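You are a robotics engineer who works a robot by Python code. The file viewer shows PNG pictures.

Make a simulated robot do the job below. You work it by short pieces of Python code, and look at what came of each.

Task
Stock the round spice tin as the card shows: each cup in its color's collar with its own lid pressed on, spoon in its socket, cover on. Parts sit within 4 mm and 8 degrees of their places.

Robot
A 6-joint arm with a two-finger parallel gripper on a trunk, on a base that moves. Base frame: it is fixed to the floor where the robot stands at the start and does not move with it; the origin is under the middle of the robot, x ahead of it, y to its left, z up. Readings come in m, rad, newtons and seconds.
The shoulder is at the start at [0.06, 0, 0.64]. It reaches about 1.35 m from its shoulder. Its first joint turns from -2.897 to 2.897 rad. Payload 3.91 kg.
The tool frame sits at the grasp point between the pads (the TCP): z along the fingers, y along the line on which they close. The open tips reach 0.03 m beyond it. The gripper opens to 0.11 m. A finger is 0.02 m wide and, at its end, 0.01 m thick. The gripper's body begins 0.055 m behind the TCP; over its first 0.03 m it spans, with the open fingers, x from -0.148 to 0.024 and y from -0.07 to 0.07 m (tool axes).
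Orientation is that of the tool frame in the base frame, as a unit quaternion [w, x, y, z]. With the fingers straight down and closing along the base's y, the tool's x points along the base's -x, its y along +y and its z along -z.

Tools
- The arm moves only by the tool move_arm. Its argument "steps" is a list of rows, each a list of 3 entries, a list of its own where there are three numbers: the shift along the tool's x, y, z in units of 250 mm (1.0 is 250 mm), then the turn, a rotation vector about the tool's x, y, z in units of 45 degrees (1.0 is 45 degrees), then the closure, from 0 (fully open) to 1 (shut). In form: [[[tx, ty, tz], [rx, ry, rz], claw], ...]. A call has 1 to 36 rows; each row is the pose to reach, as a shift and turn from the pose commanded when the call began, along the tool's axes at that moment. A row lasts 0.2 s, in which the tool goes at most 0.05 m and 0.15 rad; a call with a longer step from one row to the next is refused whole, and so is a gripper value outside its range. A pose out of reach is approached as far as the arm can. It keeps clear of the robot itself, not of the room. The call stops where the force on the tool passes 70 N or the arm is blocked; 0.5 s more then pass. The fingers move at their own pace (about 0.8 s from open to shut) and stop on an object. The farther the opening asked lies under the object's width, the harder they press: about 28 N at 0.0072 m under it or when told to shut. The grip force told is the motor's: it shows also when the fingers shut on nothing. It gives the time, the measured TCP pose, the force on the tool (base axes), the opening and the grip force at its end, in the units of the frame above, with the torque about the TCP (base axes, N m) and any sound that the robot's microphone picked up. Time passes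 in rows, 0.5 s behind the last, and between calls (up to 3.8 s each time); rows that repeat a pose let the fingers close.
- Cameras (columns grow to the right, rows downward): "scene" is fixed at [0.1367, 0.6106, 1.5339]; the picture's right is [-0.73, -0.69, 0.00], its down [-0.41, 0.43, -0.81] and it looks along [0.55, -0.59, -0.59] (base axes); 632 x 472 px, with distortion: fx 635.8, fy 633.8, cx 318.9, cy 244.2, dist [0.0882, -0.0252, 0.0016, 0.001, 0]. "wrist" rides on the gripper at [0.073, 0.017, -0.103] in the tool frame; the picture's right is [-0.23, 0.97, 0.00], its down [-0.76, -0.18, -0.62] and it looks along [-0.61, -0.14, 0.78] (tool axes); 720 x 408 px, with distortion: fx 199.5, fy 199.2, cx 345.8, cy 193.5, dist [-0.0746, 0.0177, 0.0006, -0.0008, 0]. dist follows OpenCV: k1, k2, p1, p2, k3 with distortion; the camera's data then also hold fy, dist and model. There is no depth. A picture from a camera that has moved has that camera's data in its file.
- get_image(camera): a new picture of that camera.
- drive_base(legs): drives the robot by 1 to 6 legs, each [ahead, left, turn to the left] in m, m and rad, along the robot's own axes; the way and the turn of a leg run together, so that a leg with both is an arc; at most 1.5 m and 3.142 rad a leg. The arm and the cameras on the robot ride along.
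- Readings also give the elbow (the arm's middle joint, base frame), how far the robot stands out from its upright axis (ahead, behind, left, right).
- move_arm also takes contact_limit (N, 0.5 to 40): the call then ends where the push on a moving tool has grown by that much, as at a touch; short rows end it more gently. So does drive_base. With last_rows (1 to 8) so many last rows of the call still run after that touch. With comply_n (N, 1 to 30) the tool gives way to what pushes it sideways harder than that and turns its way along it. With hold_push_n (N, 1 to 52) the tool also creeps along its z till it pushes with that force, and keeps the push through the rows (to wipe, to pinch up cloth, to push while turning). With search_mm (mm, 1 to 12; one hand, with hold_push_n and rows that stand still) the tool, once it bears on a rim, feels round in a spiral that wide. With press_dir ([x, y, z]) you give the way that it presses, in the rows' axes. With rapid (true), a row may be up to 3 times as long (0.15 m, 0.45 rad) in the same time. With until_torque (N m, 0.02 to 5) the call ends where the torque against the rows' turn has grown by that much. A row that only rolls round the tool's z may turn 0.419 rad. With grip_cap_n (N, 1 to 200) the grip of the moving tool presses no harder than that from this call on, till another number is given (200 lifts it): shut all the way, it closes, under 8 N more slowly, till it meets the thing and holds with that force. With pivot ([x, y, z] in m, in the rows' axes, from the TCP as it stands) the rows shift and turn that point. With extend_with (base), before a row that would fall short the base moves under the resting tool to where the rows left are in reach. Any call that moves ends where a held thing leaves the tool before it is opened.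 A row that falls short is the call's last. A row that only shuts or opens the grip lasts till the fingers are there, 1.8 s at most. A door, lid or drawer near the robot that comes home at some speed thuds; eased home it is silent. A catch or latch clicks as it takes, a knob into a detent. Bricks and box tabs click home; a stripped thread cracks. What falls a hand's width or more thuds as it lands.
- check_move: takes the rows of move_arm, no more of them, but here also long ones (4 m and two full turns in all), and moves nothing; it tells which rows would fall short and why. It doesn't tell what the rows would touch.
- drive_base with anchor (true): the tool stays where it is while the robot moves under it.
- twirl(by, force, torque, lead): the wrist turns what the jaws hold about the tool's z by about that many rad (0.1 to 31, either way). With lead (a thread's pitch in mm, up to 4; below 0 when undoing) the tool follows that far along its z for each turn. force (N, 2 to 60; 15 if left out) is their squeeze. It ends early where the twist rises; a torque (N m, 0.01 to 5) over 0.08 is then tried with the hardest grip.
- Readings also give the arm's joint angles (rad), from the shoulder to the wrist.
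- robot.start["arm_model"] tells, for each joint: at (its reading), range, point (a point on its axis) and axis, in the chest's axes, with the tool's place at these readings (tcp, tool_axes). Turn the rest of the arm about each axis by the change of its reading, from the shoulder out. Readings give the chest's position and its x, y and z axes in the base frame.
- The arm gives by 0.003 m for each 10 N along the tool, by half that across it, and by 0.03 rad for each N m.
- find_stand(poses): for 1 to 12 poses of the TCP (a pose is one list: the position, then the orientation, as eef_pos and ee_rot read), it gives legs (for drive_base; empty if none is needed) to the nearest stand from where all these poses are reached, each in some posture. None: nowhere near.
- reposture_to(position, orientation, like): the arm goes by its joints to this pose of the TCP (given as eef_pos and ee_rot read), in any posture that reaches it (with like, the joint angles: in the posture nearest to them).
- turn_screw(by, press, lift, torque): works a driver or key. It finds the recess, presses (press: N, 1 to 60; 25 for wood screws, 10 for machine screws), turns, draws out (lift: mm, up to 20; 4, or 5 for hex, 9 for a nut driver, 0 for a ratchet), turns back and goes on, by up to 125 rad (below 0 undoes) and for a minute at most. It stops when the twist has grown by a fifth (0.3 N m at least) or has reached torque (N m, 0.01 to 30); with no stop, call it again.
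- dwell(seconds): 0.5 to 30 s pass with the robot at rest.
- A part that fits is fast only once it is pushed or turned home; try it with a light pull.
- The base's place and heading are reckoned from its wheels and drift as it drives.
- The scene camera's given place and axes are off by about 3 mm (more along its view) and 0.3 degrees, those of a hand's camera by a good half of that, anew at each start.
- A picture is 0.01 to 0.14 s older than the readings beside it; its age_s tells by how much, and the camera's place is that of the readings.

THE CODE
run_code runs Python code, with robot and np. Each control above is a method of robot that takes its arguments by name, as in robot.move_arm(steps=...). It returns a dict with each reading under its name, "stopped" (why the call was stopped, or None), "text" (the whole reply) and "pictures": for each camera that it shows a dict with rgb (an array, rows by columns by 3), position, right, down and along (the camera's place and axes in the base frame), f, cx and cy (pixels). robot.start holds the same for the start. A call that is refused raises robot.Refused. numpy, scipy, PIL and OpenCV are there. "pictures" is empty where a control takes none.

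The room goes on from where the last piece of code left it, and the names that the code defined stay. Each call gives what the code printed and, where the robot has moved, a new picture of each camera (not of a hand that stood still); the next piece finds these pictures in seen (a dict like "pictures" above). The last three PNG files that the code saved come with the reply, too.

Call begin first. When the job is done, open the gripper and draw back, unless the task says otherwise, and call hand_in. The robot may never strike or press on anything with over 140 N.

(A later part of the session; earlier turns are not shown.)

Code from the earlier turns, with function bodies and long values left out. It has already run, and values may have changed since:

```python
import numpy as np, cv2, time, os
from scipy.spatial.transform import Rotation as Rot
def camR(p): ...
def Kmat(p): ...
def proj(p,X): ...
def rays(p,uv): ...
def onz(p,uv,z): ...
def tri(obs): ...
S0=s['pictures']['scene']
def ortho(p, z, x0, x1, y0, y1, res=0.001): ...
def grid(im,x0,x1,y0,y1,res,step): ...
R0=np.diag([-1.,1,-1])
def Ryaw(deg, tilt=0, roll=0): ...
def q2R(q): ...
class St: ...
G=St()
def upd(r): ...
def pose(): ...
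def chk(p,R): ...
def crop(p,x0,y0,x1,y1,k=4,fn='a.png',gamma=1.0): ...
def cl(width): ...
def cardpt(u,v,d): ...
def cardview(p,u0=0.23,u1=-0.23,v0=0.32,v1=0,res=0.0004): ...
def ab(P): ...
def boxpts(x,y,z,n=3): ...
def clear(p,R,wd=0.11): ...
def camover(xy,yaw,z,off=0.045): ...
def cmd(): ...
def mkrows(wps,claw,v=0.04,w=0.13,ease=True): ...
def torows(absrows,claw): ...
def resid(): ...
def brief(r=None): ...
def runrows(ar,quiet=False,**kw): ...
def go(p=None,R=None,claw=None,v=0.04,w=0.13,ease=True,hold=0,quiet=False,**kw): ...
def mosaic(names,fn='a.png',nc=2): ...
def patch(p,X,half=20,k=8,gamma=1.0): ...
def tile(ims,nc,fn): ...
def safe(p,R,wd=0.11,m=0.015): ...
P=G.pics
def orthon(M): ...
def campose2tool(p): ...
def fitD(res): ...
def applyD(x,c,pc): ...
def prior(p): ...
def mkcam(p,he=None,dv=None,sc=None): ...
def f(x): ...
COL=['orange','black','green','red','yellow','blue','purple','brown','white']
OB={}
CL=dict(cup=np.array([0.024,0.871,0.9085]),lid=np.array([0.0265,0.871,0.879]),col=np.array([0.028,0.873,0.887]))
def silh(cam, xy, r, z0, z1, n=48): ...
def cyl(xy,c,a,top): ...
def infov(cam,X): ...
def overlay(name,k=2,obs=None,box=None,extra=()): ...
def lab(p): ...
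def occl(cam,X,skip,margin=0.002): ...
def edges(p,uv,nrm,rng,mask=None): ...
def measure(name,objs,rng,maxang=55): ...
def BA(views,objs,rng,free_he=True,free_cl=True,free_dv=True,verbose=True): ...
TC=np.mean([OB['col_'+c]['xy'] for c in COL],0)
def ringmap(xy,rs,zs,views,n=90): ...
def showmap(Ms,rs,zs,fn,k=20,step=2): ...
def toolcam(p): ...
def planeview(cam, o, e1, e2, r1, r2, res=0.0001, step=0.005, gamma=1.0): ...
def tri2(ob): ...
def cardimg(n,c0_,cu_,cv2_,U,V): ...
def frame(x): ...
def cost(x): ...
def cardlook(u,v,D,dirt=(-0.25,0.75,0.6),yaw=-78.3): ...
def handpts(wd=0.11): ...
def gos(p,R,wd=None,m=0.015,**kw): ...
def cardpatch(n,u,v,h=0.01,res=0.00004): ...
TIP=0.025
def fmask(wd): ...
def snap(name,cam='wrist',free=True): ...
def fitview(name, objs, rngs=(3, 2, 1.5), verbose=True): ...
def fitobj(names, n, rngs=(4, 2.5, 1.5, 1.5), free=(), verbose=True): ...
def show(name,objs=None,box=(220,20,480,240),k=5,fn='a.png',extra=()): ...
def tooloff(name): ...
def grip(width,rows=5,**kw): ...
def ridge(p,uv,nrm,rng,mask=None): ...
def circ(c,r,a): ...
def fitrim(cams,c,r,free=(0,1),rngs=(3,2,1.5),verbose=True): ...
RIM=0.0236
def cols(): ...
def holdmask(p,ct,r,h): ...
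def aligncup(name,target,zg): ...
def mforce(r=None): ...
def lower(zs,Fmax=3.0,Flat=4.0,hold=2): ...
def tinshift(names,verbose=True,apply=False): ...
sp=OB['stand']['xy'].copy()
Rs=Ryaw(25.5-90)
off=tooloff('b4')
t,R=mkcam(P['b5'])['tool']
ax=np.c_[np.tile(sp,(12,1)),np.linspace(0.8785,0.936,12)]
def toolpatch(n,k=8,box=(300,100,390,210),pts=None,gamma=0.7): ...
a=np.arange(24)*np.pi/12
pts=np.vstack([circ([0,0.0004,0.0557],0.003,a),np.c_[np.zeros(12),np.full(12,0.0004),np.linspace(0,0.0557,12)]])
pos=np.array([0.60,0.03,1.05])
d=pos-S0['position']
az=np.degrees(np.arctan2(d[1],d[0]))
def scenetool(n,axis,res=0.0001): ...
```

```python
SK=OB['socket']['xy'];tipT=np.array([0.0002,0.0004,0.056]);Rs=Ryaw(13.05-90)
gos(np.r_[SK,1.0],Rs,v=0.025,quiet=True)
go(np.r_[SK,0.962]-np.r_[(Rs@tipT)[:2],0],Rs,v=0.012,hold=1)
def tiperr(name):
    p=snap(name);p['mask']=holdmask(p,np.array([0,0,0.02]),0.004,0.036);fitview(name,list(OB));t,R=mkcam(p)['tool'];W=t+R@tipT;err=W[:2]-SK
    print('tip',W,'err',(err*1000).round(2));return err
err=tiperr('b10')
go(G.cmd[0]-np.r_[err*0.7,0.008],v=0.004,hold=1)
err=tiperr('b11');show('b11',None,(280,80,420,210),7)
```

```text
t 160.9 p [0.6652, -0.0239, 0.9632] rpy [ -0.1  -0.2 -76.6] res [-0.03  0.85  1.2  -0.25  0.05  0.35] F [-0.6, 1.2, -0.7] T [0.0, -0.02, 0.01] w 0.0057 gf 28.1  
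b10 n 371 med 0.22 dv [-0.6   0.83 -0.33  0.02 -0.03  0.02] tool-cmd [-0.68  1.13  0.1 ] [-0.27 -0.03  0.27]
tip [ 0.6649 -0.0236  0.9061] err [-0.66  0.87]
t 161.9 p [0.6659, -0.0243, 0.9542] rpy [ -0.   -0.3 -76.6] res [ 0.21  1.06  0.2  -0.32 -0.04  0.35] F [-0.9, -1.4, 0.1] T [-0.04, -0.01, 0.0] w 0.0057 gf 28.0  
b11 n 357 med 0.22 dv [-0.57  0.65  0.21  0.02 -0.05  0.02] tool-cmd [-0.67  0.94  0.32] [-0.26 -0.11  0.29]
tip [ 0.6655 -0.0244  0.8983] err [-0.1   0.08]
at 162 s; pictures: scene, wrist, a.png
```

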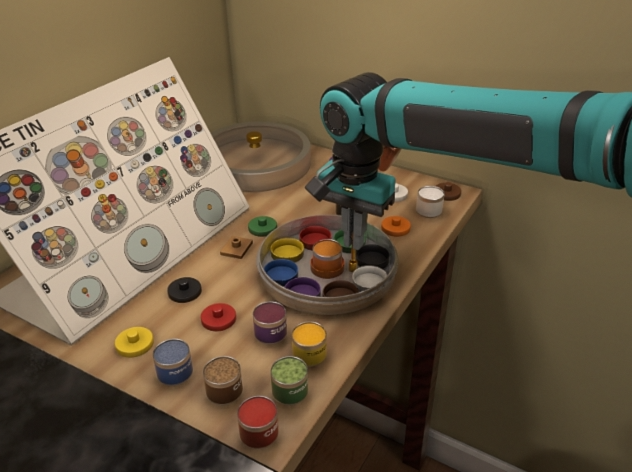

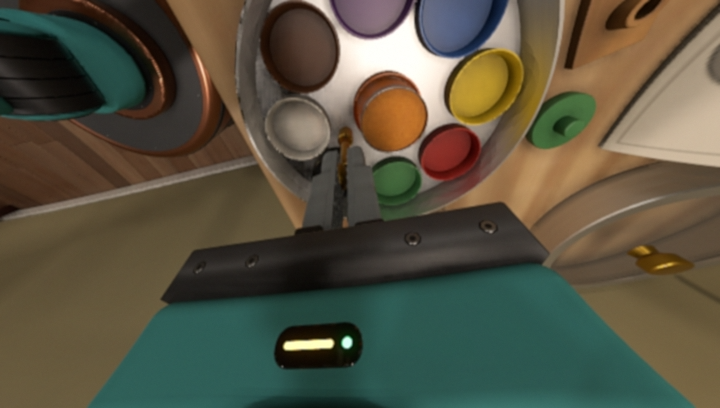

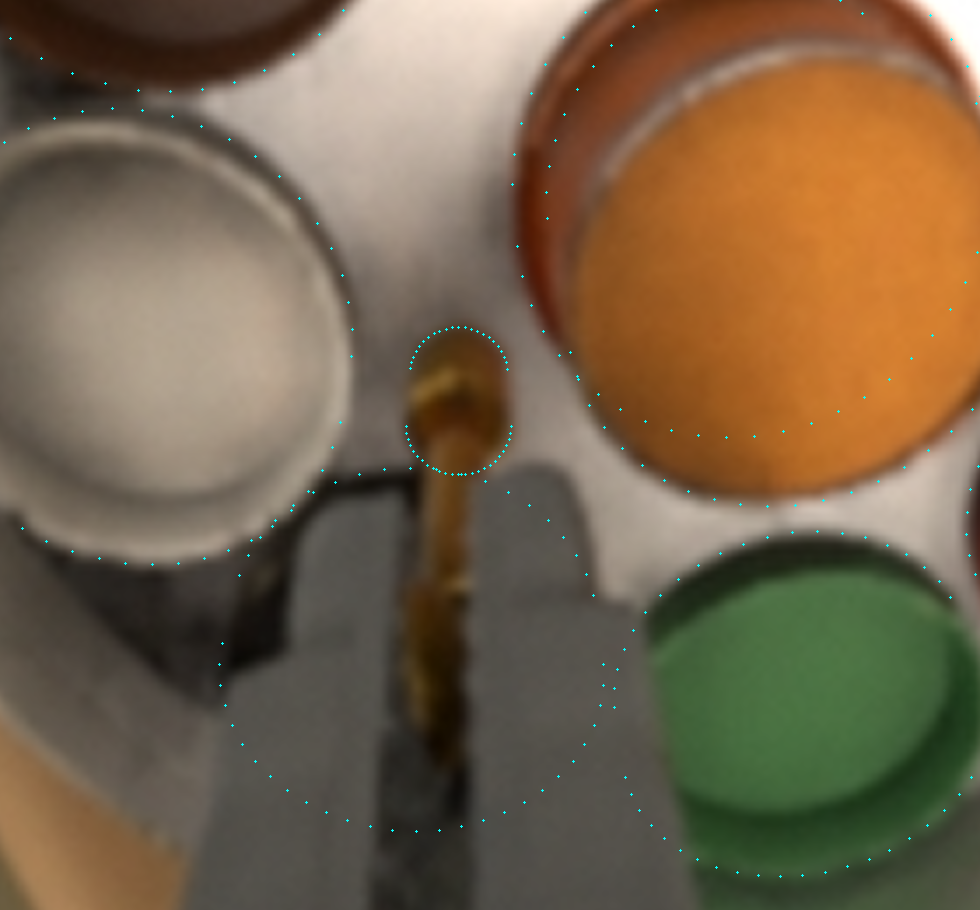

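```python
print(lower([0.951,0.950,0.949,0.948,0.947,0.945,0.943,0.941,0.939,0.937,0.935,0.934,0.933,0.932,0.931,0.930],2.5,3))
snap('b12',free=False);fitview('b12',list(OB));show('b12',None,(280,80,420,210),7)
```

```text
z 0.9510 read 0.9530 F [-0.04 -0.13 -0.08] T [0.01, -0.02, -0.02] w 0.0057 
  z 0.9500 read 0.9505 F [-0.4  -0.05 -0.71] T [0.01, -0.03, 0.02] w 0.0057 
  z 0.9490 read 0.9493 F [-0.23  0.34  0.12] T [-0.01, 0.01, 0.01] w 0.0057 
  z 0.9480 read 0.9481 F [ 0.08 -0.16 -0.22] T [-0.01, 0.0, 0.0] w 0.0057 
  z 0.9470 read 0.9481 F [-0.07  0.2  -0.25] T [-0.01, 0.04, -0.02] w 0.0057 
  z 0.9450 read 0.9444 F [-0.27  0.05 -0.03] T [0.01, 0.02, -0.01] w 0.0057 
  z 0.9430 read 0.9421 F [ 0.07 -0.24 -0.33] T [0.0, -0.01, 0.02] w 0.0057 
  z 0.9410 read 0.9416 F [ 0.39  0.08 -0.66] T [0.0, -0.01, -0.01] w 0.0057 
  z 0.9390 read 0.9392 F [ 0.13  0.55 -0.24] T [0.02, 0.01, 0.03] w 0.0057 
  z 0.9370 read 0.9372 F [ 0.17  0.4  -0.33] T [0.02, -0.03, 0.01] w 0.0057 
  z 0.9350 read 0.9350 F [ 0.22  0.11 -0.32] T [0.0, 0.0, -0.02] w 0.0057 
  z 0.9340 read 0.9343 F [ 0.32  0.12 -0.22] T [0.04, -0.04, 0.0] w 0.0057 
  z 0.9330 read 0.9338 F [-0.07  0.08 -0.13] T [-0.02, -0.03, -0.01] w 0.0057 
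  z 0.9320 read 0.9330 F [ 0.02  0.12 -0.27] T [0.03, -0.02, 0.01] w 0.0057 
  z 0.9310 read 0.9316 F [0.09 0.41 0.29] T [0.02, 0.0, 0.02] w 0.0057 
  z 0.9300 read 0.9317 F [ 0.06  0.62 -0.09] T [0.05, 0.02, 0.04] w 0.0057 
(None, array([ 0.06,  0.62, -0.09]))
b12 n 291 med 0.25 dv [-0.39  0.77 -0.77 -0.01  0.03 -0.03] tool-cmd [-0.31  1.05  0.46] [-0.3   0.03  0.32]
at 173 s; pictures: scene, wrist, a.png
```

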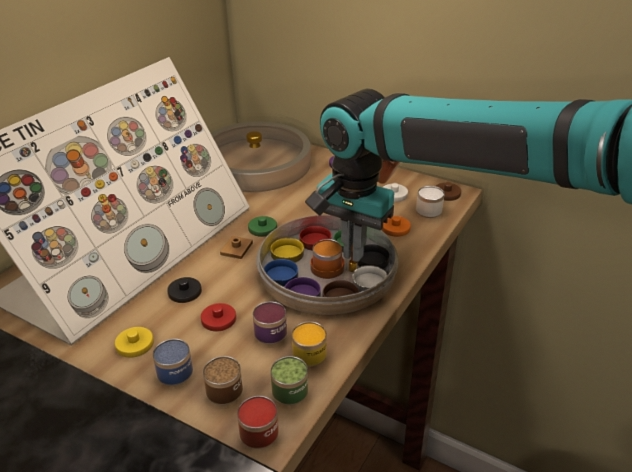

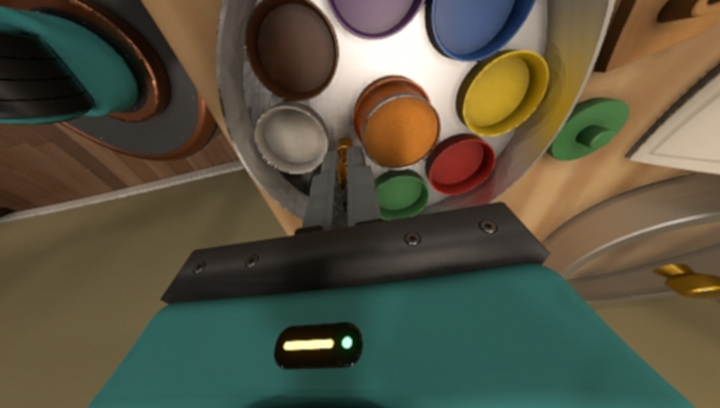

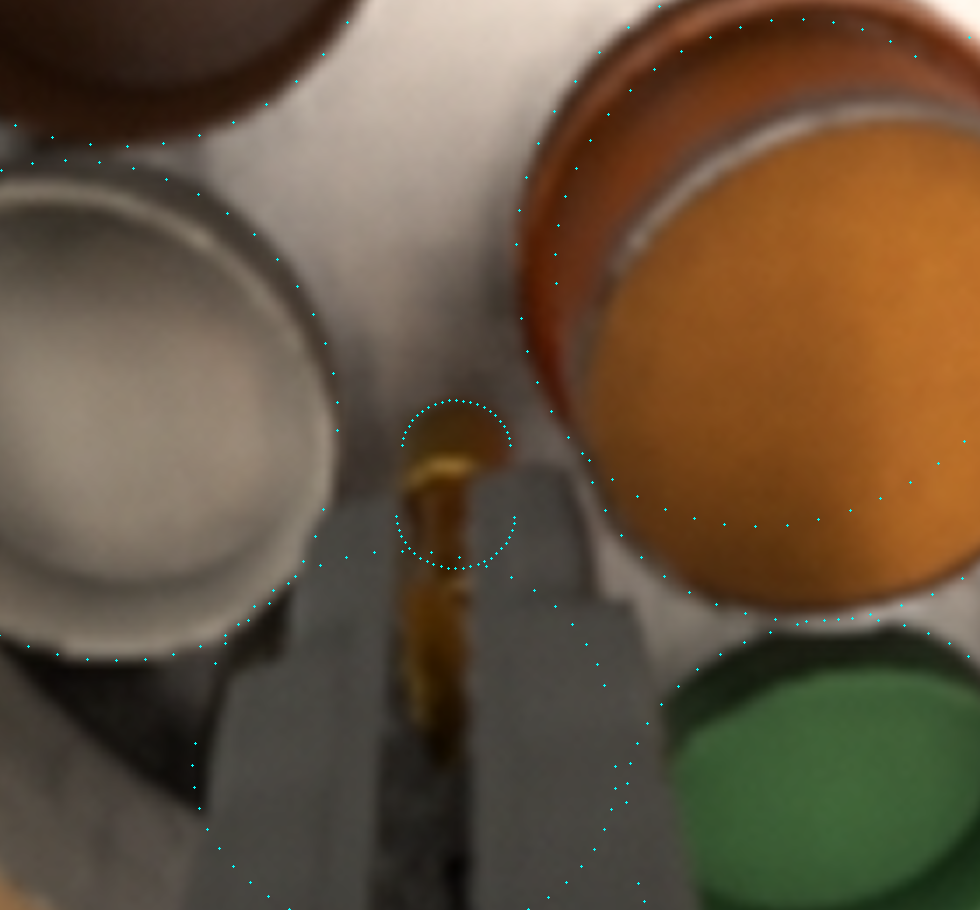

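```python
print(lower([0.929,0.928,0.927,0.926,0.925],3.5,3))
snap('b13',free=False);fitview('b13',list(OB));tile([toolpatch('b12'),toolpatch('b13')],2,'a.png')
```

```text
z 0.9290 read 0.9313 F [1.15 0.1  2.11] T [0.02, -0.03, 0.02] w 0.0057 
  z 0.9280 read 0.9313 F [-0.53 -1.11  5.45] T [-0.1, -0.02, -0.03] w 0.0057 
(0.928, array([-0.53, -1.11,  5.45]))
b13 n 293 med 0.25 dv [-0.06  1.11 -0.84 -0.01  0.04  0.03] tool-cmd [-0.6   1.27  1.95] [-0.47 -0.02  0.24]
at 175 s; pictures: scene, wrist, a.png
```

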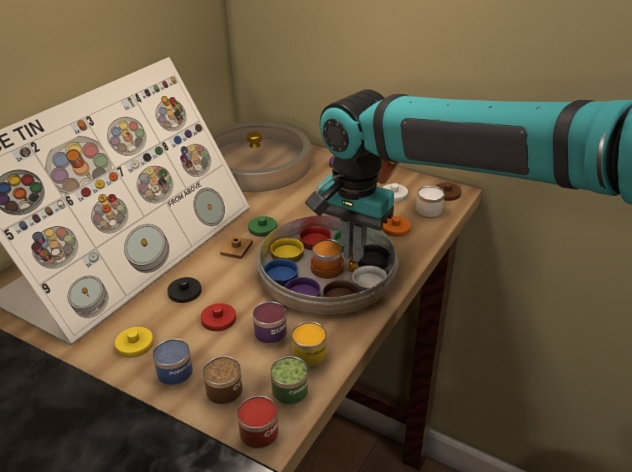

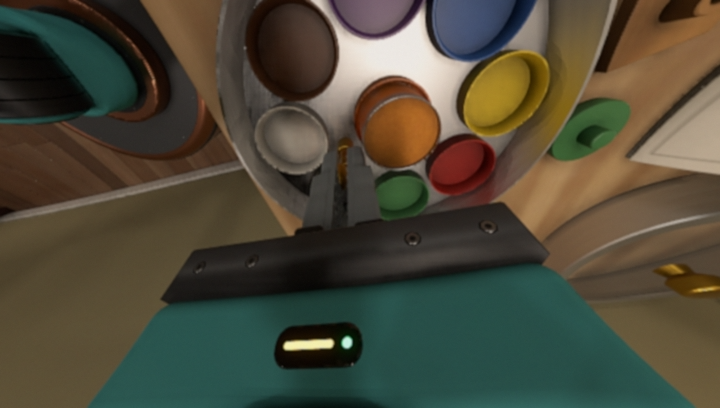

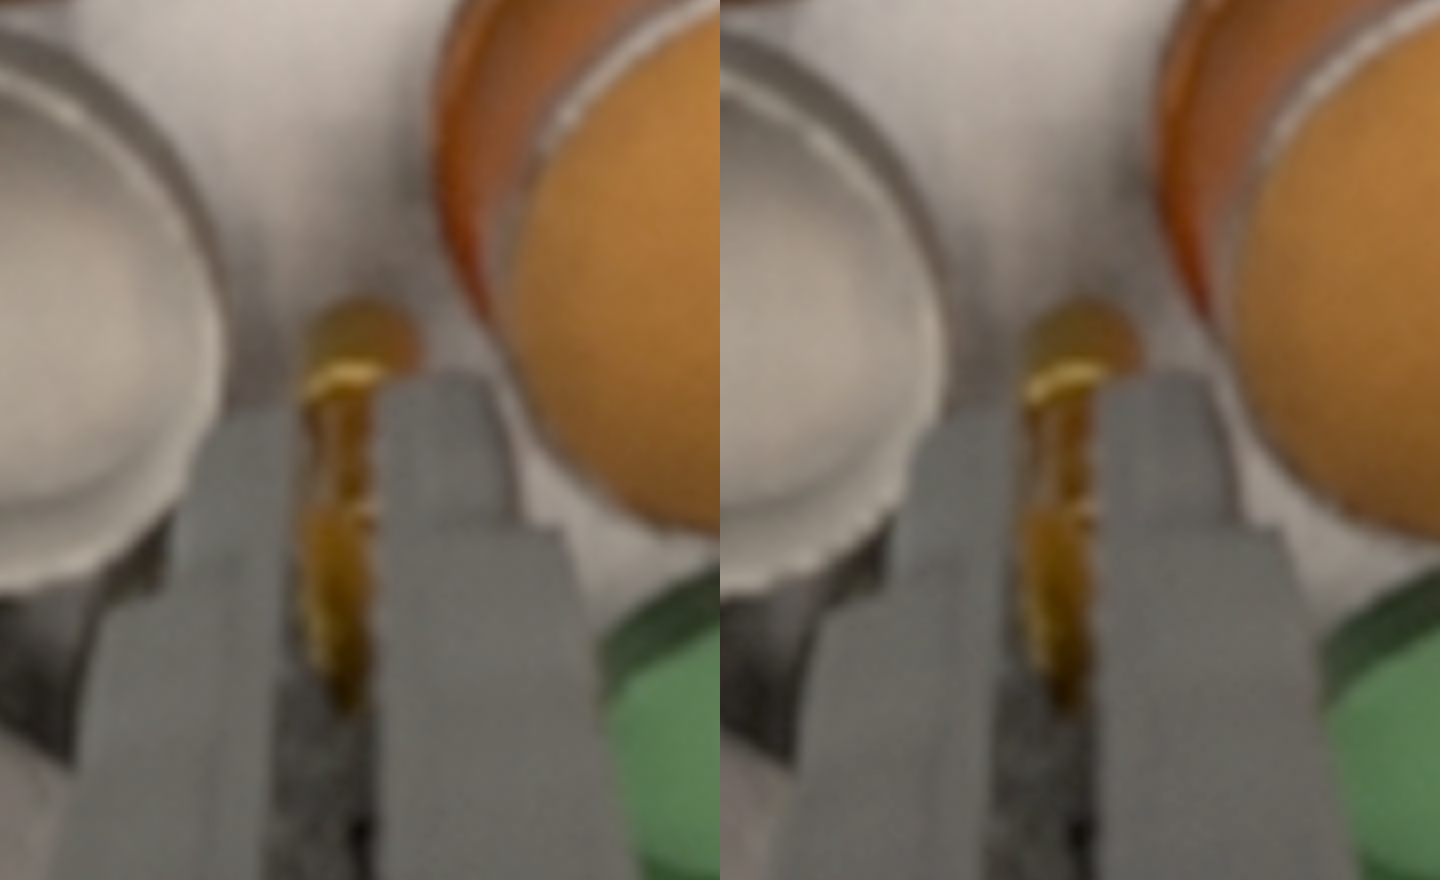

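```python
go(np.r_[G.cmd[0][:2],0.9294],hold=2)
grip(0.0095,4)
snap('b14')
go(G.cmd[0]+[0,0,0.016],v=0.004,hold=2)
grip(0.016,3)
go(np.r_[G.cmd[0][:2],0.985],v=0.01,hold=1)
snap('b15');fitview('b15',list(OB));snap('s5','scene')
OB['spoon']=dict(xy=SK.copy(),cls='sock',c=np.array([0.008,0.895,0.933]))
al=np.radians(13.05);nb=np.array([np.cos(al),np.sin(al),0]);hb=np.array([np.sin(al),-np.cos(al),0])
ims=[planeview(mkcam(P[n]),np.r_[SK,0.874],nb,[0,0,-1],(-0.015,0.015),(-0.075,-0.005),0.0001,gamma=0.8) for n in ['b15','s5']]
tile(ims,2,'a.png');crop(P['s5'],290,210,400,300,8,'b.png')
```

```text
t 175.2 p [0.6654, -0.0252, 0.9313] rpy [ -0.1  -0.5 -76.7] res [-0.29  0.16  1.9  -0.48 -0.06  0.27] F [-0.5, -1.5, 3.7] T [-0.1, 0.03, 0.04] w 0.0057 gf 28.3  ['mean force: [-0.84, -1.42, 3.55]']
t 176.6 p [0.6649, -0.0252, 0.9301] rpy [  0.1  -0.3 -76.5] res [-0.79  0.16  0.7  -0.23 -0.11  0.44] F [1.1, -0.6, 0.7] T [-0.02, 0.0, -0.02] w 0.0094 gf 0.0  ['mean force: [0.0, -0.15, 0.57]']
t 178.3 p [0.6669, -0.0235, 0.9464] rpy [  0.1  -0.3 -76.8] res [ 1.21  1.86  1.   -0.23 -0.11  0.19] F [0.0, 0.0, 0.1] T [-0.02, -0.02, -0.02] w 0.0094 gf 0.0  ['mean force: [0.0, -0.38, -0.09]']
t 179.3 p [0.666, -0.0252, 0.9471] rpy [ -0.1  -0.4 -76.9] res [ 0.31  0.16  1.7  -0.41  0.03  0.02] F [-0.2, -0.6, -0.5] T [0.0, 0.03, 0.02] w 0.0164 gf 0.1  ['mean force: [-0.09, 0.17, -0.18]']
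t 180.9 p [0.6643, -0.0255, 0.9859] rpy [  0.1  -0.3 -77.2] res [-1.39 -0.14  0.9  -0.23 -0.11 -0.3 ] F [0.2, 0.5, 0.5] T [0.01, 0.0, -0.01] w 0.0164 gf 0.0  
b15 n 420 med 0.19 dv [-0.53  0.29  0.13 -0.01 -0.02 -0.03] tool-cmd [-0.97  0.45  0.69] [-0.22 -0.08 -0.22]
at 181 s; pictures: scene, wrist, a.png, b.png
```

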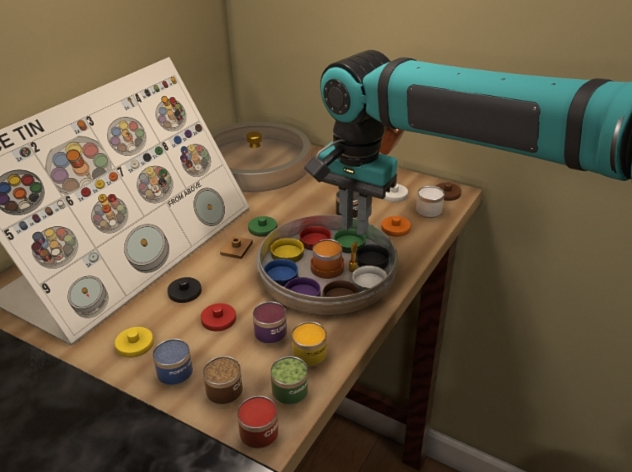

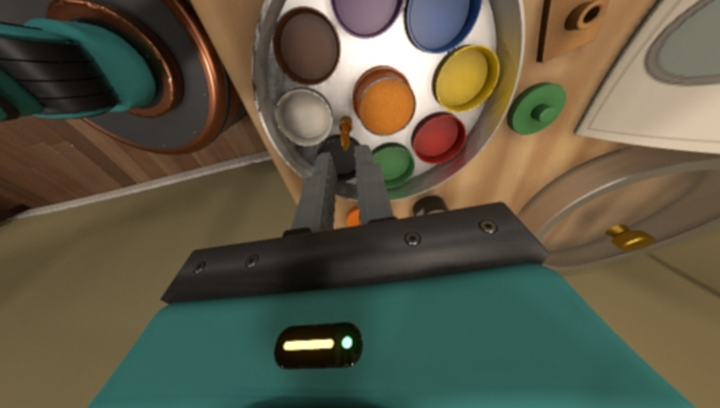

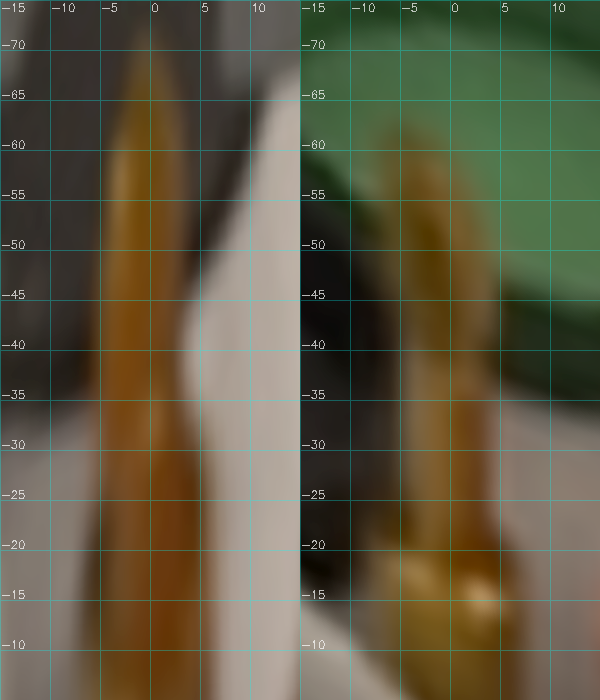

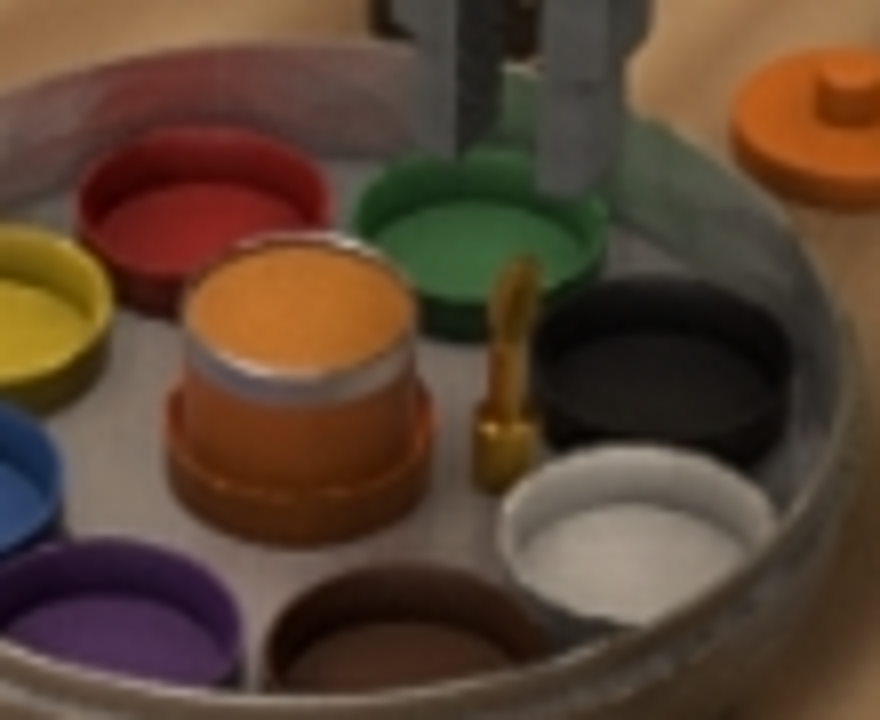

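```python
ANG={c:13.05+45*k for k,c in enumerate(['yellow','blue','purple','brown','white','black','green','red'])}
HOME={c:TC+0.0783*np.array([np.cos(np.radians(a)),np.sin(np.radians(a))]) for c,a in ANG.items()};HOME['orange']=TC.copy()
for c in COL: print(c,((HOME[c]-OB['col_'+c]['xy'])*1000).round(2))
def fing2d(xy,yaw,wd,th=0.0105):
    R=Ryaw(yaw)[:2,:2];pts=[[x,sg*y] for sg in(1,-1) for x in np.linspace(-.0105,.0105,9) for y in np.linspace(wd/2,wd/2+th,5)]
    return np.array(pts)@R.T+xy
def placeclear(c,yaw,present,wd=0.054,wall=True):
    F=fing2d(HOME[c],yaw,wd);o={}
    if wall: o['wall']=0.110-np.linalg.norm(F-TC,axis=1).max()
    for k in present: o[k]=np.linalg.norm(F-HOME[k],axis=1).min()-0.024
    S_=SK+np.outer(np.linspace(-0.0055,0.0055,5),hb[:2]);o['spoon']=np.linalg.norm(F[:,None]-S_[None],axis=2).min()-0.004
    k=min(o,key=o.get);return o[k],k
def pickclear(c,yaw,wd=0.062):
    F=fing2d(OB['cup_'+c]['xy'],yaw,wd);o={k:np.linalg.norm(F-v['xy'],axis=1).min()-0.024 for k,v in OB.items() if k.startswith('cup_') and k!='cup_'+c and k[4:] not in G.gone}
    o['tin']=np.linalg.norm(F-TC,axis=1).min()-0.117
    k=min(o,key=o.get);return o[k],k
order=['black','green','red','yellow','blue','purple','brown','white']
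for i,c in enumerate(order):
    pres=['orange']+order[:i];G.gone=order[:i]
    print(c,'place',[(y,round(placeclear(c,y,pres)[0]*1000,1)) for y in range(-90,90,5) if placeclear(c,y,pres)[0]>0.001])
    print('   pick',[(y,round(pickclear(c,y)[0]*1000)) for y in range(-90,90,10) if pickclear(c,y)[0]>0.006])
print('white shallow',[(y,round(placeclear('white',y,pres,wall=False)[0]*1000,1),placeclear('white',y,pres,wall=False)[1]) for y in range(-90,90,5) if placeclear('white',y,pres,wall=False)[0]>0.001])
```

```text
orange [ 0.09 -0.06]
black [-0.06 -0.13]
green [ 0.08 -0.23]
red [-0.06 -0.09]
yellow [-0.23 -0.08]
blue [ 0.05 -0.19]
purple [ 0.13 -0.18]
brown [ 0.04 -0.13]
white [0.12 0.87]
black place [(30, np.float64(1.1)), (35, np.float64(3.0)), (40, np.float64(5.0)), (45, np.float64(7.2)), (50, np.float64(9.5)), (55, np.float64(12.0)), (60, np.float64(12.6)), (65, np.float64(10.0)), (70, np.float64(7.7)), (75, np.float64(5.4)), (80, np.float64(3.4)), (85, np.float64(1.5))]
   pick [(-90, 31), (-80, 38), (-70, 45), (-60, 50), (-50, 44), (-40, 37), (-30, 31), (-20, 25), (-10, 20), (0, 17), (10, 15), (20, 15), (30, 16), (40, 15), (50, 15), (60, 17), (70, 20), (80, 25)]
green place [(-65, np.float64(2.3)), (-60, np.float64(4.9)), (-55, np.float64(3.4)), (-50, np.float64(1.5))]
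   pick [(-90, 30), (-80, 25), (-70, 21), (-60, 20), (-50, 22), (-40, 21), (-30, 20), (-20, 14), (-10, 9), (50, 7), (60, 12), (70, 18), (80, 25)]
red place [(-20, np.float64(2.3)), (-15, np.float64(4.9)), (-10, np.float64(3.4)), (-5, np.float64(1.5))]
   pick [(-90, 18), (-80, 18), (-70, 20), (-60, 25), (-50, 31), (-40, 38), (-30, 44), (-20, 50), (-10, 56), (0, 51), (10, 45), (20, 39), (30, 32), (40, 26), (50, 21), (60, 18), (70, 18), (80, 19)]
yellow place [(25, np.float64(2.3)), (30, np.float64(4.9)), (35, np.float64(3.4)), (40, np.float64(1.5))]
   pick [(-90, 7), (-80, 7), (-60, 7), (-50, 11), (-40, 17), (-30, 24), (-20, 30), (-10, 36), (0, 38), (10, 36), (20, 35), (30, 32), (40, 26), (50, 19), (60, 13), (70, 8)]
blue place [(70, np.float64(2.3)), (75, np.float64(4.9)), (80, np.float64(3.4)), (85, np.float64(1.5))]
   pick [(-90, 12), (-80, 12), (-70, 13), (-60, 12), (-50, 13), (-40, 16), (-30, 21), (-20, 28), (-10, 35), (0, 40), (10, 46), (20, 50), (30, 44), (40, 39), (50, 32), (60, 25), (70, 19), (80, 14)]
purple place [(-65, np.float64(2.3)), (-60, np.float64(4.9)), (-55, np.float64(3.4)), (-50, np.float64(1.5))]
   pick [(-90, 40), (-80, 45), (-70, 44), (-60, 38), (-50, 31), (-40, 25), (-30, 19), (-20, 15), (-10, 13), (0, 12), (10, 13), (20, 13), (30, 12), (40, 13), (50, 16), (60, 21), (70, 26), (80, 33)]
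brown place [(-20, np.float64(2.3)), (-15, np.float64(4.9)), (-10, np.float64(3.4)), (-5, np.float64(1.5))]
   pick [(-90, 158), (-80, 165), (-70, 165), (-60, 158), (-50, 151), (-40, 145), (-30, 140), (-20, 137), (-10, 134), (0, 134), (10, 134), (20, 134), (30, 134), (40, 134), (50, 137), (60, 141), (70, 146), (80, 151)]
white place []
   pick [(-90, 133), (-80, 126), (-70, 119), (-60, 113), (-50, 108), (-40, 104), (-30, 102), (-20, 101), (-10, 101), (0, 102), (10, 101), (20, 102), (30, 104), (40, 108), (50, 113), (60, 119), (70, 125), (80, 132)]
white shallow [(-65, np.float64(4.1), 'spoon'), (-60, np.float64(7.1), 'spoon'), (-55, np.float64(8.6), 'brown'), (-50, np.float64(5.6), 'brown'), (-45, np.float64(2.8), 'brown')]
at 181 s; pictures: none, as the robot has not moved
```

```python
G.gone=[];G.n=0
def nm(s_): G.n+=1;return '%s%d'%(s_,G.n)
def known(ex=()): return [n for n in OB if n not in ex and n!='spoon']
ZTR=0.995
def travel(xy,yaw,z=ZTR,claw=None,v=0.035):
    if G.cmd[0][2]<z-1e-4: go(np.r_[G.cmd[0][:2],z],v=0.02,quiet=True)
    kw={} if claw is None else dict(claw=claw)
    y0=Rot.from_matrix(G.cmd[1]@R0.T).as_euler('xyz',degrees=True)[2]
    if abs(yaw-y0)>150: gos(np.r_[(G.cmd[0][:2]+xy)/2,z],Ryaw((yaw+y0)/2),v=v,quiet=True,**kw)
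    return gos(np.r_[xy,z],Ryaw(yaw),v=v,quiet=True,**kw)
def pick_cup(c,yaw,depth=0.014):
    n='cup_'+c;xy=OB[n]['xy'];zg=0.9145-depth+TIP
    travel(xy,yaw,claw=cl(0.062))
    gos(np.r_[xy,0.952],Ryaw(yaw),v=0.018,hold=1,quiet=True)
    a=nm('p');snap(a);fitview(a,known());off=tooloff(a);assert np.linalg.norm(off)<0.003
    R=Ryaw(yaw);tgt=np.r_[xy,zg]-off-R@np.array([0,0.0004,0])
    r=gos(tgt,R,v=0.01,hold=2,quiet=True);assert abs(mforce()).max()<2,mforce()
    a=nm('p');snap(a);fitview(a,known());t,Rr=mkcam(P[a])['tool'];ct=Rr.T@(np.r_[xy,0.9145]-t);print('cup in tool',(ct*1000).round(2))
    assert np.hypot(*ct[:2])<0.002
    grip(0.052,2,quiet=True);r=grip(0.043,4);assert 0.0455<r['grip_width']<0.049
    G.zg=ct[2];G.zpick=G.cmd[0][2]
    go(np.r_[G.cmd[0][:2],ZTR],v=0.018,hold=1);del OB[n];G.gone.append(c)
    a=nm('h');p=snap(a);lab(p);x=fitrim([toolcam(p)],[0,0.0004,G.zg],RIM,(0,1));G.ct=ct
    return a
def hover_cup(c,yaw):
    xy=HOME[c];R=Ryaw(yaw);zh=0.8985+0.040+G.zg
    travel(xy,yaw,v=0.03)
    go(np.r_[xy,zh+0.004]-R@np.array([G.ct[0],0.0004,0]),R,v=0.015,hold=1,quiet=True)
    a=nm('h');err=aligncup(a,xy,G.zg);assert np.linalg.norm(err)<0.004
    go(G.cmd[0]-np.r_[err*0.8,0.007],v=0.006,hold=1,quiet=True)
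    a=nm('h');err=aligncup(a,xy,G.zg)
    return a,err
def aligncup(name,target,zg):
    p=snap(name);lab(p);x=fitrim([toolcam(p)],[0,0.0004,zg],RIM,(0,1),verbose=False)
    p['mask']=holdmask(p,x[:3],0.024,0.04);fitview(name,known())
    ct=np.array([(x[0]+G.ct[0])/2 if abs(x[0]-G.ct[0])<0.001 else x[0],0.0004,zg])
    t,R=mkcam(p)['tool'];W=t+R@(ct+[0,0,0.04]);err=W[:2]-target
    print('inhand',(x[:3]*1000).round(2),'bottom',W,'err mm',(err*1000).round(2));return err
a=pick_cup('black',58)
a2,err=hover_cup('black',58);show(a2,box=(160,0,540,240),k=3)
```

```text
p1 n 300 med 0.18 dv [ 0.12 -0.67  0.14 -0.03 -0.01 -0.01] tool-cmd [ 0.05 -1.05  0.34] [ 0.09  0.02 -0.17]
p2 n 235 med 0.17 dv [ 0.1  -0.23  0.16  0.01  0.04 -0.06] tool-cmd [ 0.26 -0.24  0.38] [ 0.12  0.04 -0.15]
cup in tool [ 0.81  0.13 11.04]
t 192.1 p [0.7861, -0.1512, 0.9257] rpy [-0.1 -0.1 57.9] res [-0.33 -0.44  0.54  0.06 -0.1  -0.1 ] F [0.2, -0.7, -0.1] T [0.03, 0.04, -0.01] w 0.0465 gf 13.7  ['mean force: [0.14, 0.2, 0.09]']
t 193.7 p [0.787, -0.1499, 0.9947] rpy [-0.2 -0.  57.9] res [ 0.57  0.86 -0.3  -0.04 -0.16 -0.1 ] F [-1.2, 0.7, -0.8] T [-0.05, 0.0, 0.0] w 0.0465 gf 14.0  
rim [ 0.26  0.65 11.04 23.6 ] n 50 med 0.27
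h4 n 172 med 0.14 dv [-0.03 -0.21 -0.28 -0.01  0.02  0.01] tool-cmd [ 0.04 -0.33 -0.31] [-0.07 -0.11 -0.12]
inhand [ 0.51  0.38 11.04] bottom [ 0.6589 -0.0666  0.9022] err mm [ 0.21 -0.26]
h5 n 152 med 0.18 dv [-0.59  0.06 -0.22 -0.01  0.02 -0.01] tool-cmd [-0.79  0.27  0.17] [-0.08 -0.06 -0.09]
inhand [ 0.53  0.41 11.04] bottom [ 0.6578 -0.0658  0.8957] err mm [-0.83  0.54]
at 198 s; pictures: scene, wrist, a.png
```

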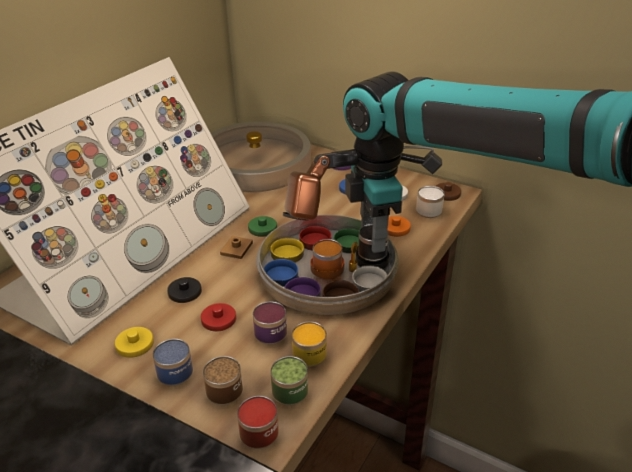

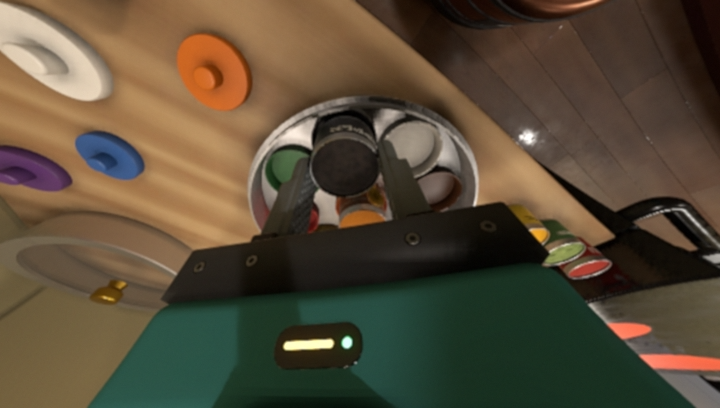

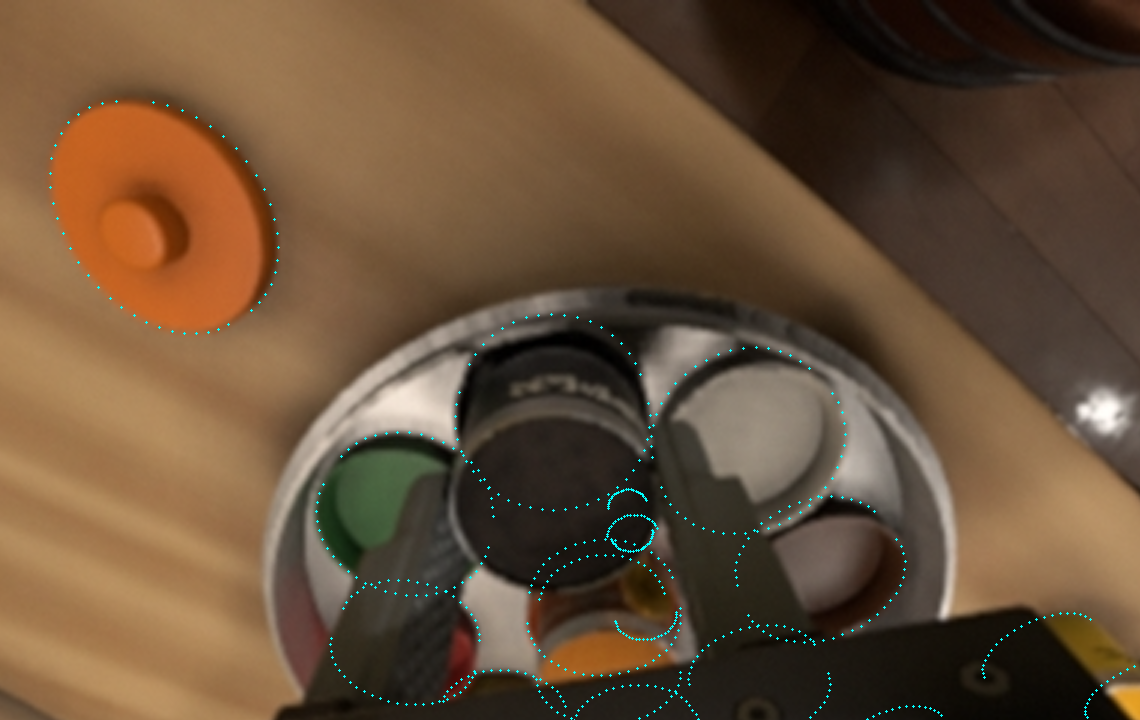

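```python
def sounds(r): return [l for l in r['text'].split('\n') if not l.startswith(('time_s','eef_pos','ee_rot','force:','mean force','wrist_torque','grip_','joint','elbow','robot x','stands','chest'))] or ''
def lower(zs,Fmax=3.0,Flat=4.0,hold=2,comply=0.0,verbose=True):
    for z in zs:
        r=go(np.r_[G.cmd[0][:2]+G.dxy,z],hold=hold,quiet=True,v=0.008);F=mforce();G.dxy=np.zeros(2)
        if verbose: print('  z %.4f read %.4f F'%(z,r['eef_pos'][2]),F,'T',r['wrist_torque'],'w',r['grip_width'],sounds(r))
        if F[2]>Fmax or np.hypot(F[0],F[1])>Flat or r['stopped']: return z,F
        if comply and np.hypot(F[0],F[1])>1.2: G.dxy=F[:2]*comply/1000
    return None,F
G.dxy=np.zeros(2)
def seat_cup(c,err,wopen=0.054):
    zs=G.zpick+0.004
    G.dxy=-err*0.3 if np.linalg.norm(err)>0.0006 else np.zeros(2)
    z,F=lower(zs+np.array([0.0125,0.0105,0.0085,0.006,0.0035,0.0015]),3,5,comply=0.1)
    if z is not None: print('EARLY CONTACT');return False
    z,F=lower(zs+np.array([0,-0.0015,-0.003,-0.0045]),6,6,comply=0.1)
    if z is None: print('NO FLOOR');return False
    G.dxy=np.zeros(2);go(np.r_[G.cmd[0][:2],z+(F[2]-1.5)/2400],hold=1,quiet=True)
    grip(wopen,4)
    go(G.cmd[0]+[0,0,0.018],v=0.006,hold=2)
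    go(np.r_[G.cmd[0][:2],0.985],v=0.015,hold=1,quiet=True)
    OB['cup_'+c]=dict(xy=HOME[c].copy(),cls='cup',c=CL['cup']+[0,0.004,0.004]);G.gone.append(c)
    a=nm('c');snap(a);fitview(a,known(['cup_'+c]));x=fitrim([mkcam(P[a])],np.r_[HOME[c],0.9185],RIM,(0,1),verbose=False);print(c,'rim off mm',((x[:2]-HOME[c])*1000).round(2))
    b=nm('sc');snap(b,'scene');tinshift([b]);G.a=a
    return True
ok=seat_cup('black',err)
if ok: show(G.a,box=(160,0,540,240),k=3)
```

```text
z 0.9417 read 0.9423 F [-0.12  0.06 -0.71] T [0.0, 0.01, -0.01] w 0.0465 
  z 0.9397 read 0.9393 F [ 0.38 -0.31 -0.8 ] T [0.04, -0.03, 0.02] w 0.0465 
  z 0.9377 read 0.9367 F [ 0.61 -0.04 -0.77] T [-0.01, 0.0, -0.03] w 0.0465 
  z 0.9352 read 0.9369 F [-0.2   0.26 -0.72] T [0.01, -0.02, 0.03] w 0.0465 
  z 0.9327 read 0.9340 F [ 0.32  0.44 -0.28] T [0.03, 0.05, 0.0] w 0.0465 
  z 0.9307 read 0.9326 F [ 0.38 -0.28 -1.02] T [-0.01, 0.03, 0.03] w 0.0465 
  z 0.9292 read 0.9292 F [-0.27 -0.3  -0.47] T [0.02, -0.01, 0.0] w 0.0465 
  z 0.9277 read 0.9288 F [-1.89  0.51  2.72] T [0.07, 0.1, 0.04] w 0.0465 
  z 0.9262 read 0.9287 F [0.55 0.21 5.2 ] T [0.06, -0.02, -0.01] w 0.0464 
  z 0.9247 read 0.9303 F [-0.08 -1.62  8.92] T [0.04, 0.07, 0.07] w 0.0465 
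t 207.4 p [0.6609, -0.0645, 0.9301] rpy [-0.3  0.  57.9] res [ 1.57  1.24  2.35 -0.14 -0.21 -0.1 ] F [0.2, 0.2, 0.1] T [-0.01, 0.02, 0.0] w 0.0536 gf 0.1  ['mean force: [0.11, 0.12, 0.25]']
t 208.9 p [0.6588, -0.0663, 0.9468] rpy [-0.3  0.  57.9] res [-0.53 -0.56  1.05 -0.14 -0.21 -0.1 ] F [0.4, -0.5, -0.6] T [0.01, -0.03, 0.0] w 0.0536 gf 0.1  ['mean force: [-0.11, -0.13, 0.35]']
c6 n 308 med 0.15 dv [-1.11 -0.59  0.21 -0.02  0.08 -0.06] tool-cmd [-1.7  -0.51  0.19] [-0.15 -0.03 -0.19]
black rim off mm [-0.25  0.17]
tin shift ['sc7'] [ 0.28 -0.39 -0.32] 214
at 210 s; pictures: scene, wrist, a.png
```

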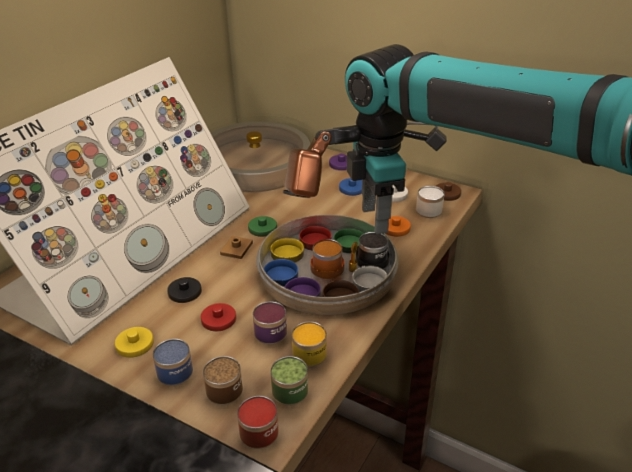

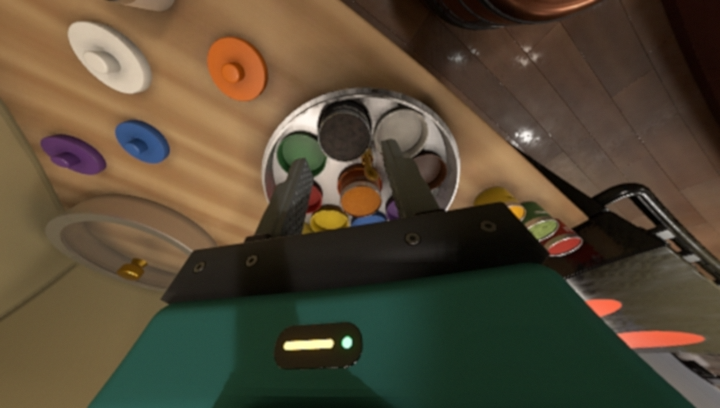

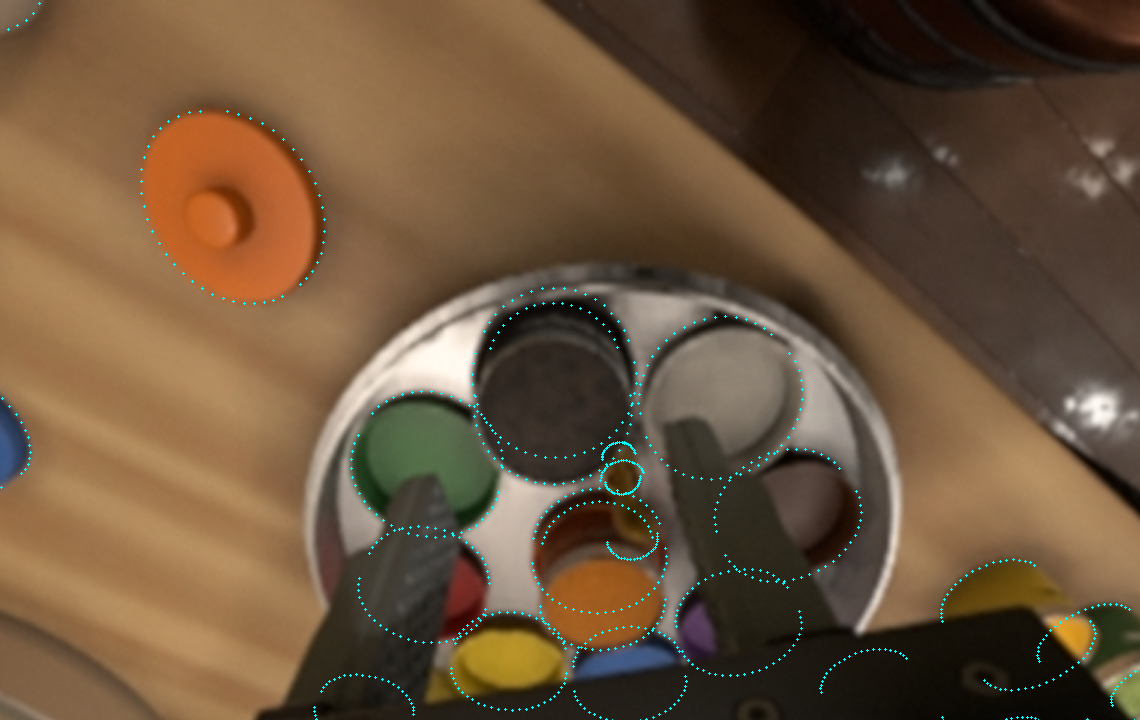

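```python
OB['col_white']['xy']=HOME['white'].copy()
def do_cup(c,ypick,yplace,depth=0.014):
    pick_cup(c,ypick,depth);a2,err=hover_cup(c,yplace)
    if np.linalg.norm(err)>0.0012:
        go(G.cmd[0]-np.r_[err*0.5,0.001],hold=1,quiet=True);err=aligncup(nm('h'),HOME[c],G.zg)
    assert np.linalg.norm(err)<0.0013
    return seat_cup(c,err)
ok=do_cup('green',-59,-59)
if ok: show(G.a,box=(160,0,540,240),k=3)
```

```text
p8 n 189 med 0.28 dv [-0.25  0.14 -0.45 -0.03  0.03  0.09] tool-cmd [-0.03  0.25 -0.16] [-0.28  0.05  0.35]
p9 n 133 med 0.23 dv [ 0.1   0.31 -0.46 -0.    0.04  0.04] tool-cmd [-0.4   0.46 -0.52] [-0.2   0.08  0.32]
cup in tool [-0.35  0.64 10.64]
t 221.4 p [0.5601, 0.2237, 0.9257] rpy [  0.1  -0.1 -59.2] res [-0.61 -0.2   0.04 -0.06 -0.1  -0.23] F [-0.7, 1.1, -0.2] T [0.02, 0.0, 0.0] w 0.0468 gf 16.7  ['mean force: [0.18, 0.12, 0.01]']
t 223.1 p [0.5611, 0.2235, 0.9944] rpy [  0.1  -0.1 -59.2] res [ 0.39 -0.4  -0.6  -0.06 -0.1  -0.23] F [-0.3, 0.8, -1.1] T [-0.02, -0.02, 0.0] w 0.0468 gf 16.3  
rim [-0.79  0.49 10.64 23.6 ] n 49 med 0.21
h11 n 237 med 0.22 dv [-0.02  0.07  0.27  0.   -0.08  0.01] tool-cmd [0.12 0.31 0.16] [ 0.05 -0.13 -0.18]
inhand [-0.76  0.4  10.64] bottom [ 0.7181 -0.076   0.9027] err mm [0.34 0.18]
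h12 n 234 med 0.23 dv [-0.5   0.54 -0.21 -0.   -0.04  0.01] tool-cmd [0.17 0.74 0.05] [ 0.08 -0.18 -0.19]
inhand [-0.76  0.4  10.64] bottom [ 0.7179 -0.0757  0.8956] err mm [0.16 0.49]
  z 0.9422 read 0.9431 F [ 0.   -0.19 -1.02] T [0.01, 0.02, 0.04] w 0.0468 
  z 0.9402 read 0.9406 F [ 0.03  0.29 -0.86] T [0.02, -0.01, 0.0] w 0.0468 
  z 0.9382 read 0.9378 F [-0.08  0.01 -0.73] T [-0.02, -0.02, 0.0] w 0.0468 
  z 0.9357 read 0.9363 F [-0.21  0.04 -0.96] T [-0.04, -0.02, -0.02] w 0.0468 
  z 0.9332 read 0.9331 F [ 0.38 -0.11 -0.83] T [0.0, 0.02, 0.0] w 0.0468 
  z 0.9312 read 0.9309 F [-0.05 -0.03 -0.44] T [0.02, -0.01, 0.01] w 0.0468 
  z 0.9297 read 0.9302 F [ 0.39  0.45 -1.04] T [-0.01, -0.01, 0.0] w 0.0468 
  z 0.9282 read 0.9302 F [0.75 0.28 0.26] T [-0.01, -0.01, 0.0] w 0.0468 
  z 0.9267 read 0.9300 F [2.28 1.12 6.36] T [-0.02, -0.02, -0.01] w 0.0468 
t 238.2 p [0.7184, -0.0763, 0.9288] rpy [  0.1  -0.1 -59.2] res [ 1.41 -0.09  0.11 -0.06 -0.1  -0.23] F [0.3, 0.7, -0.1] T [0.03, 0.0, -0.01] w 0.0542 gf 0.1  ['mean force: [0.02, -0.22, 0.36]']
t 239.7 p [0.7184, -0.076, 0.9476] rpy [  0.1  -0.1 -59.2] res [ 1.41  0.21  0.91 -0.06 -0.1  -0.23] F [-0.3, 0.2, 0.1] T [0.0, 0.02, 0.02] w 0.0542 gf 0.1  ['mean force: [0.03, 0.26, 0.09]']
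c13 n 270 med 0.19 dv [-0.34  0.1   0.21  0.01 -0.04  0.  ] tool-cmd [-0.78  0.21  0.1 ] [-0.04 -0.12 -0.16]
green rim off mm [1.11 0.92]
tin shift ['sc14'] [ 0.14 -0.24 -0.22] 202
at 241 s; pictures: scene, wrist, a.png
```

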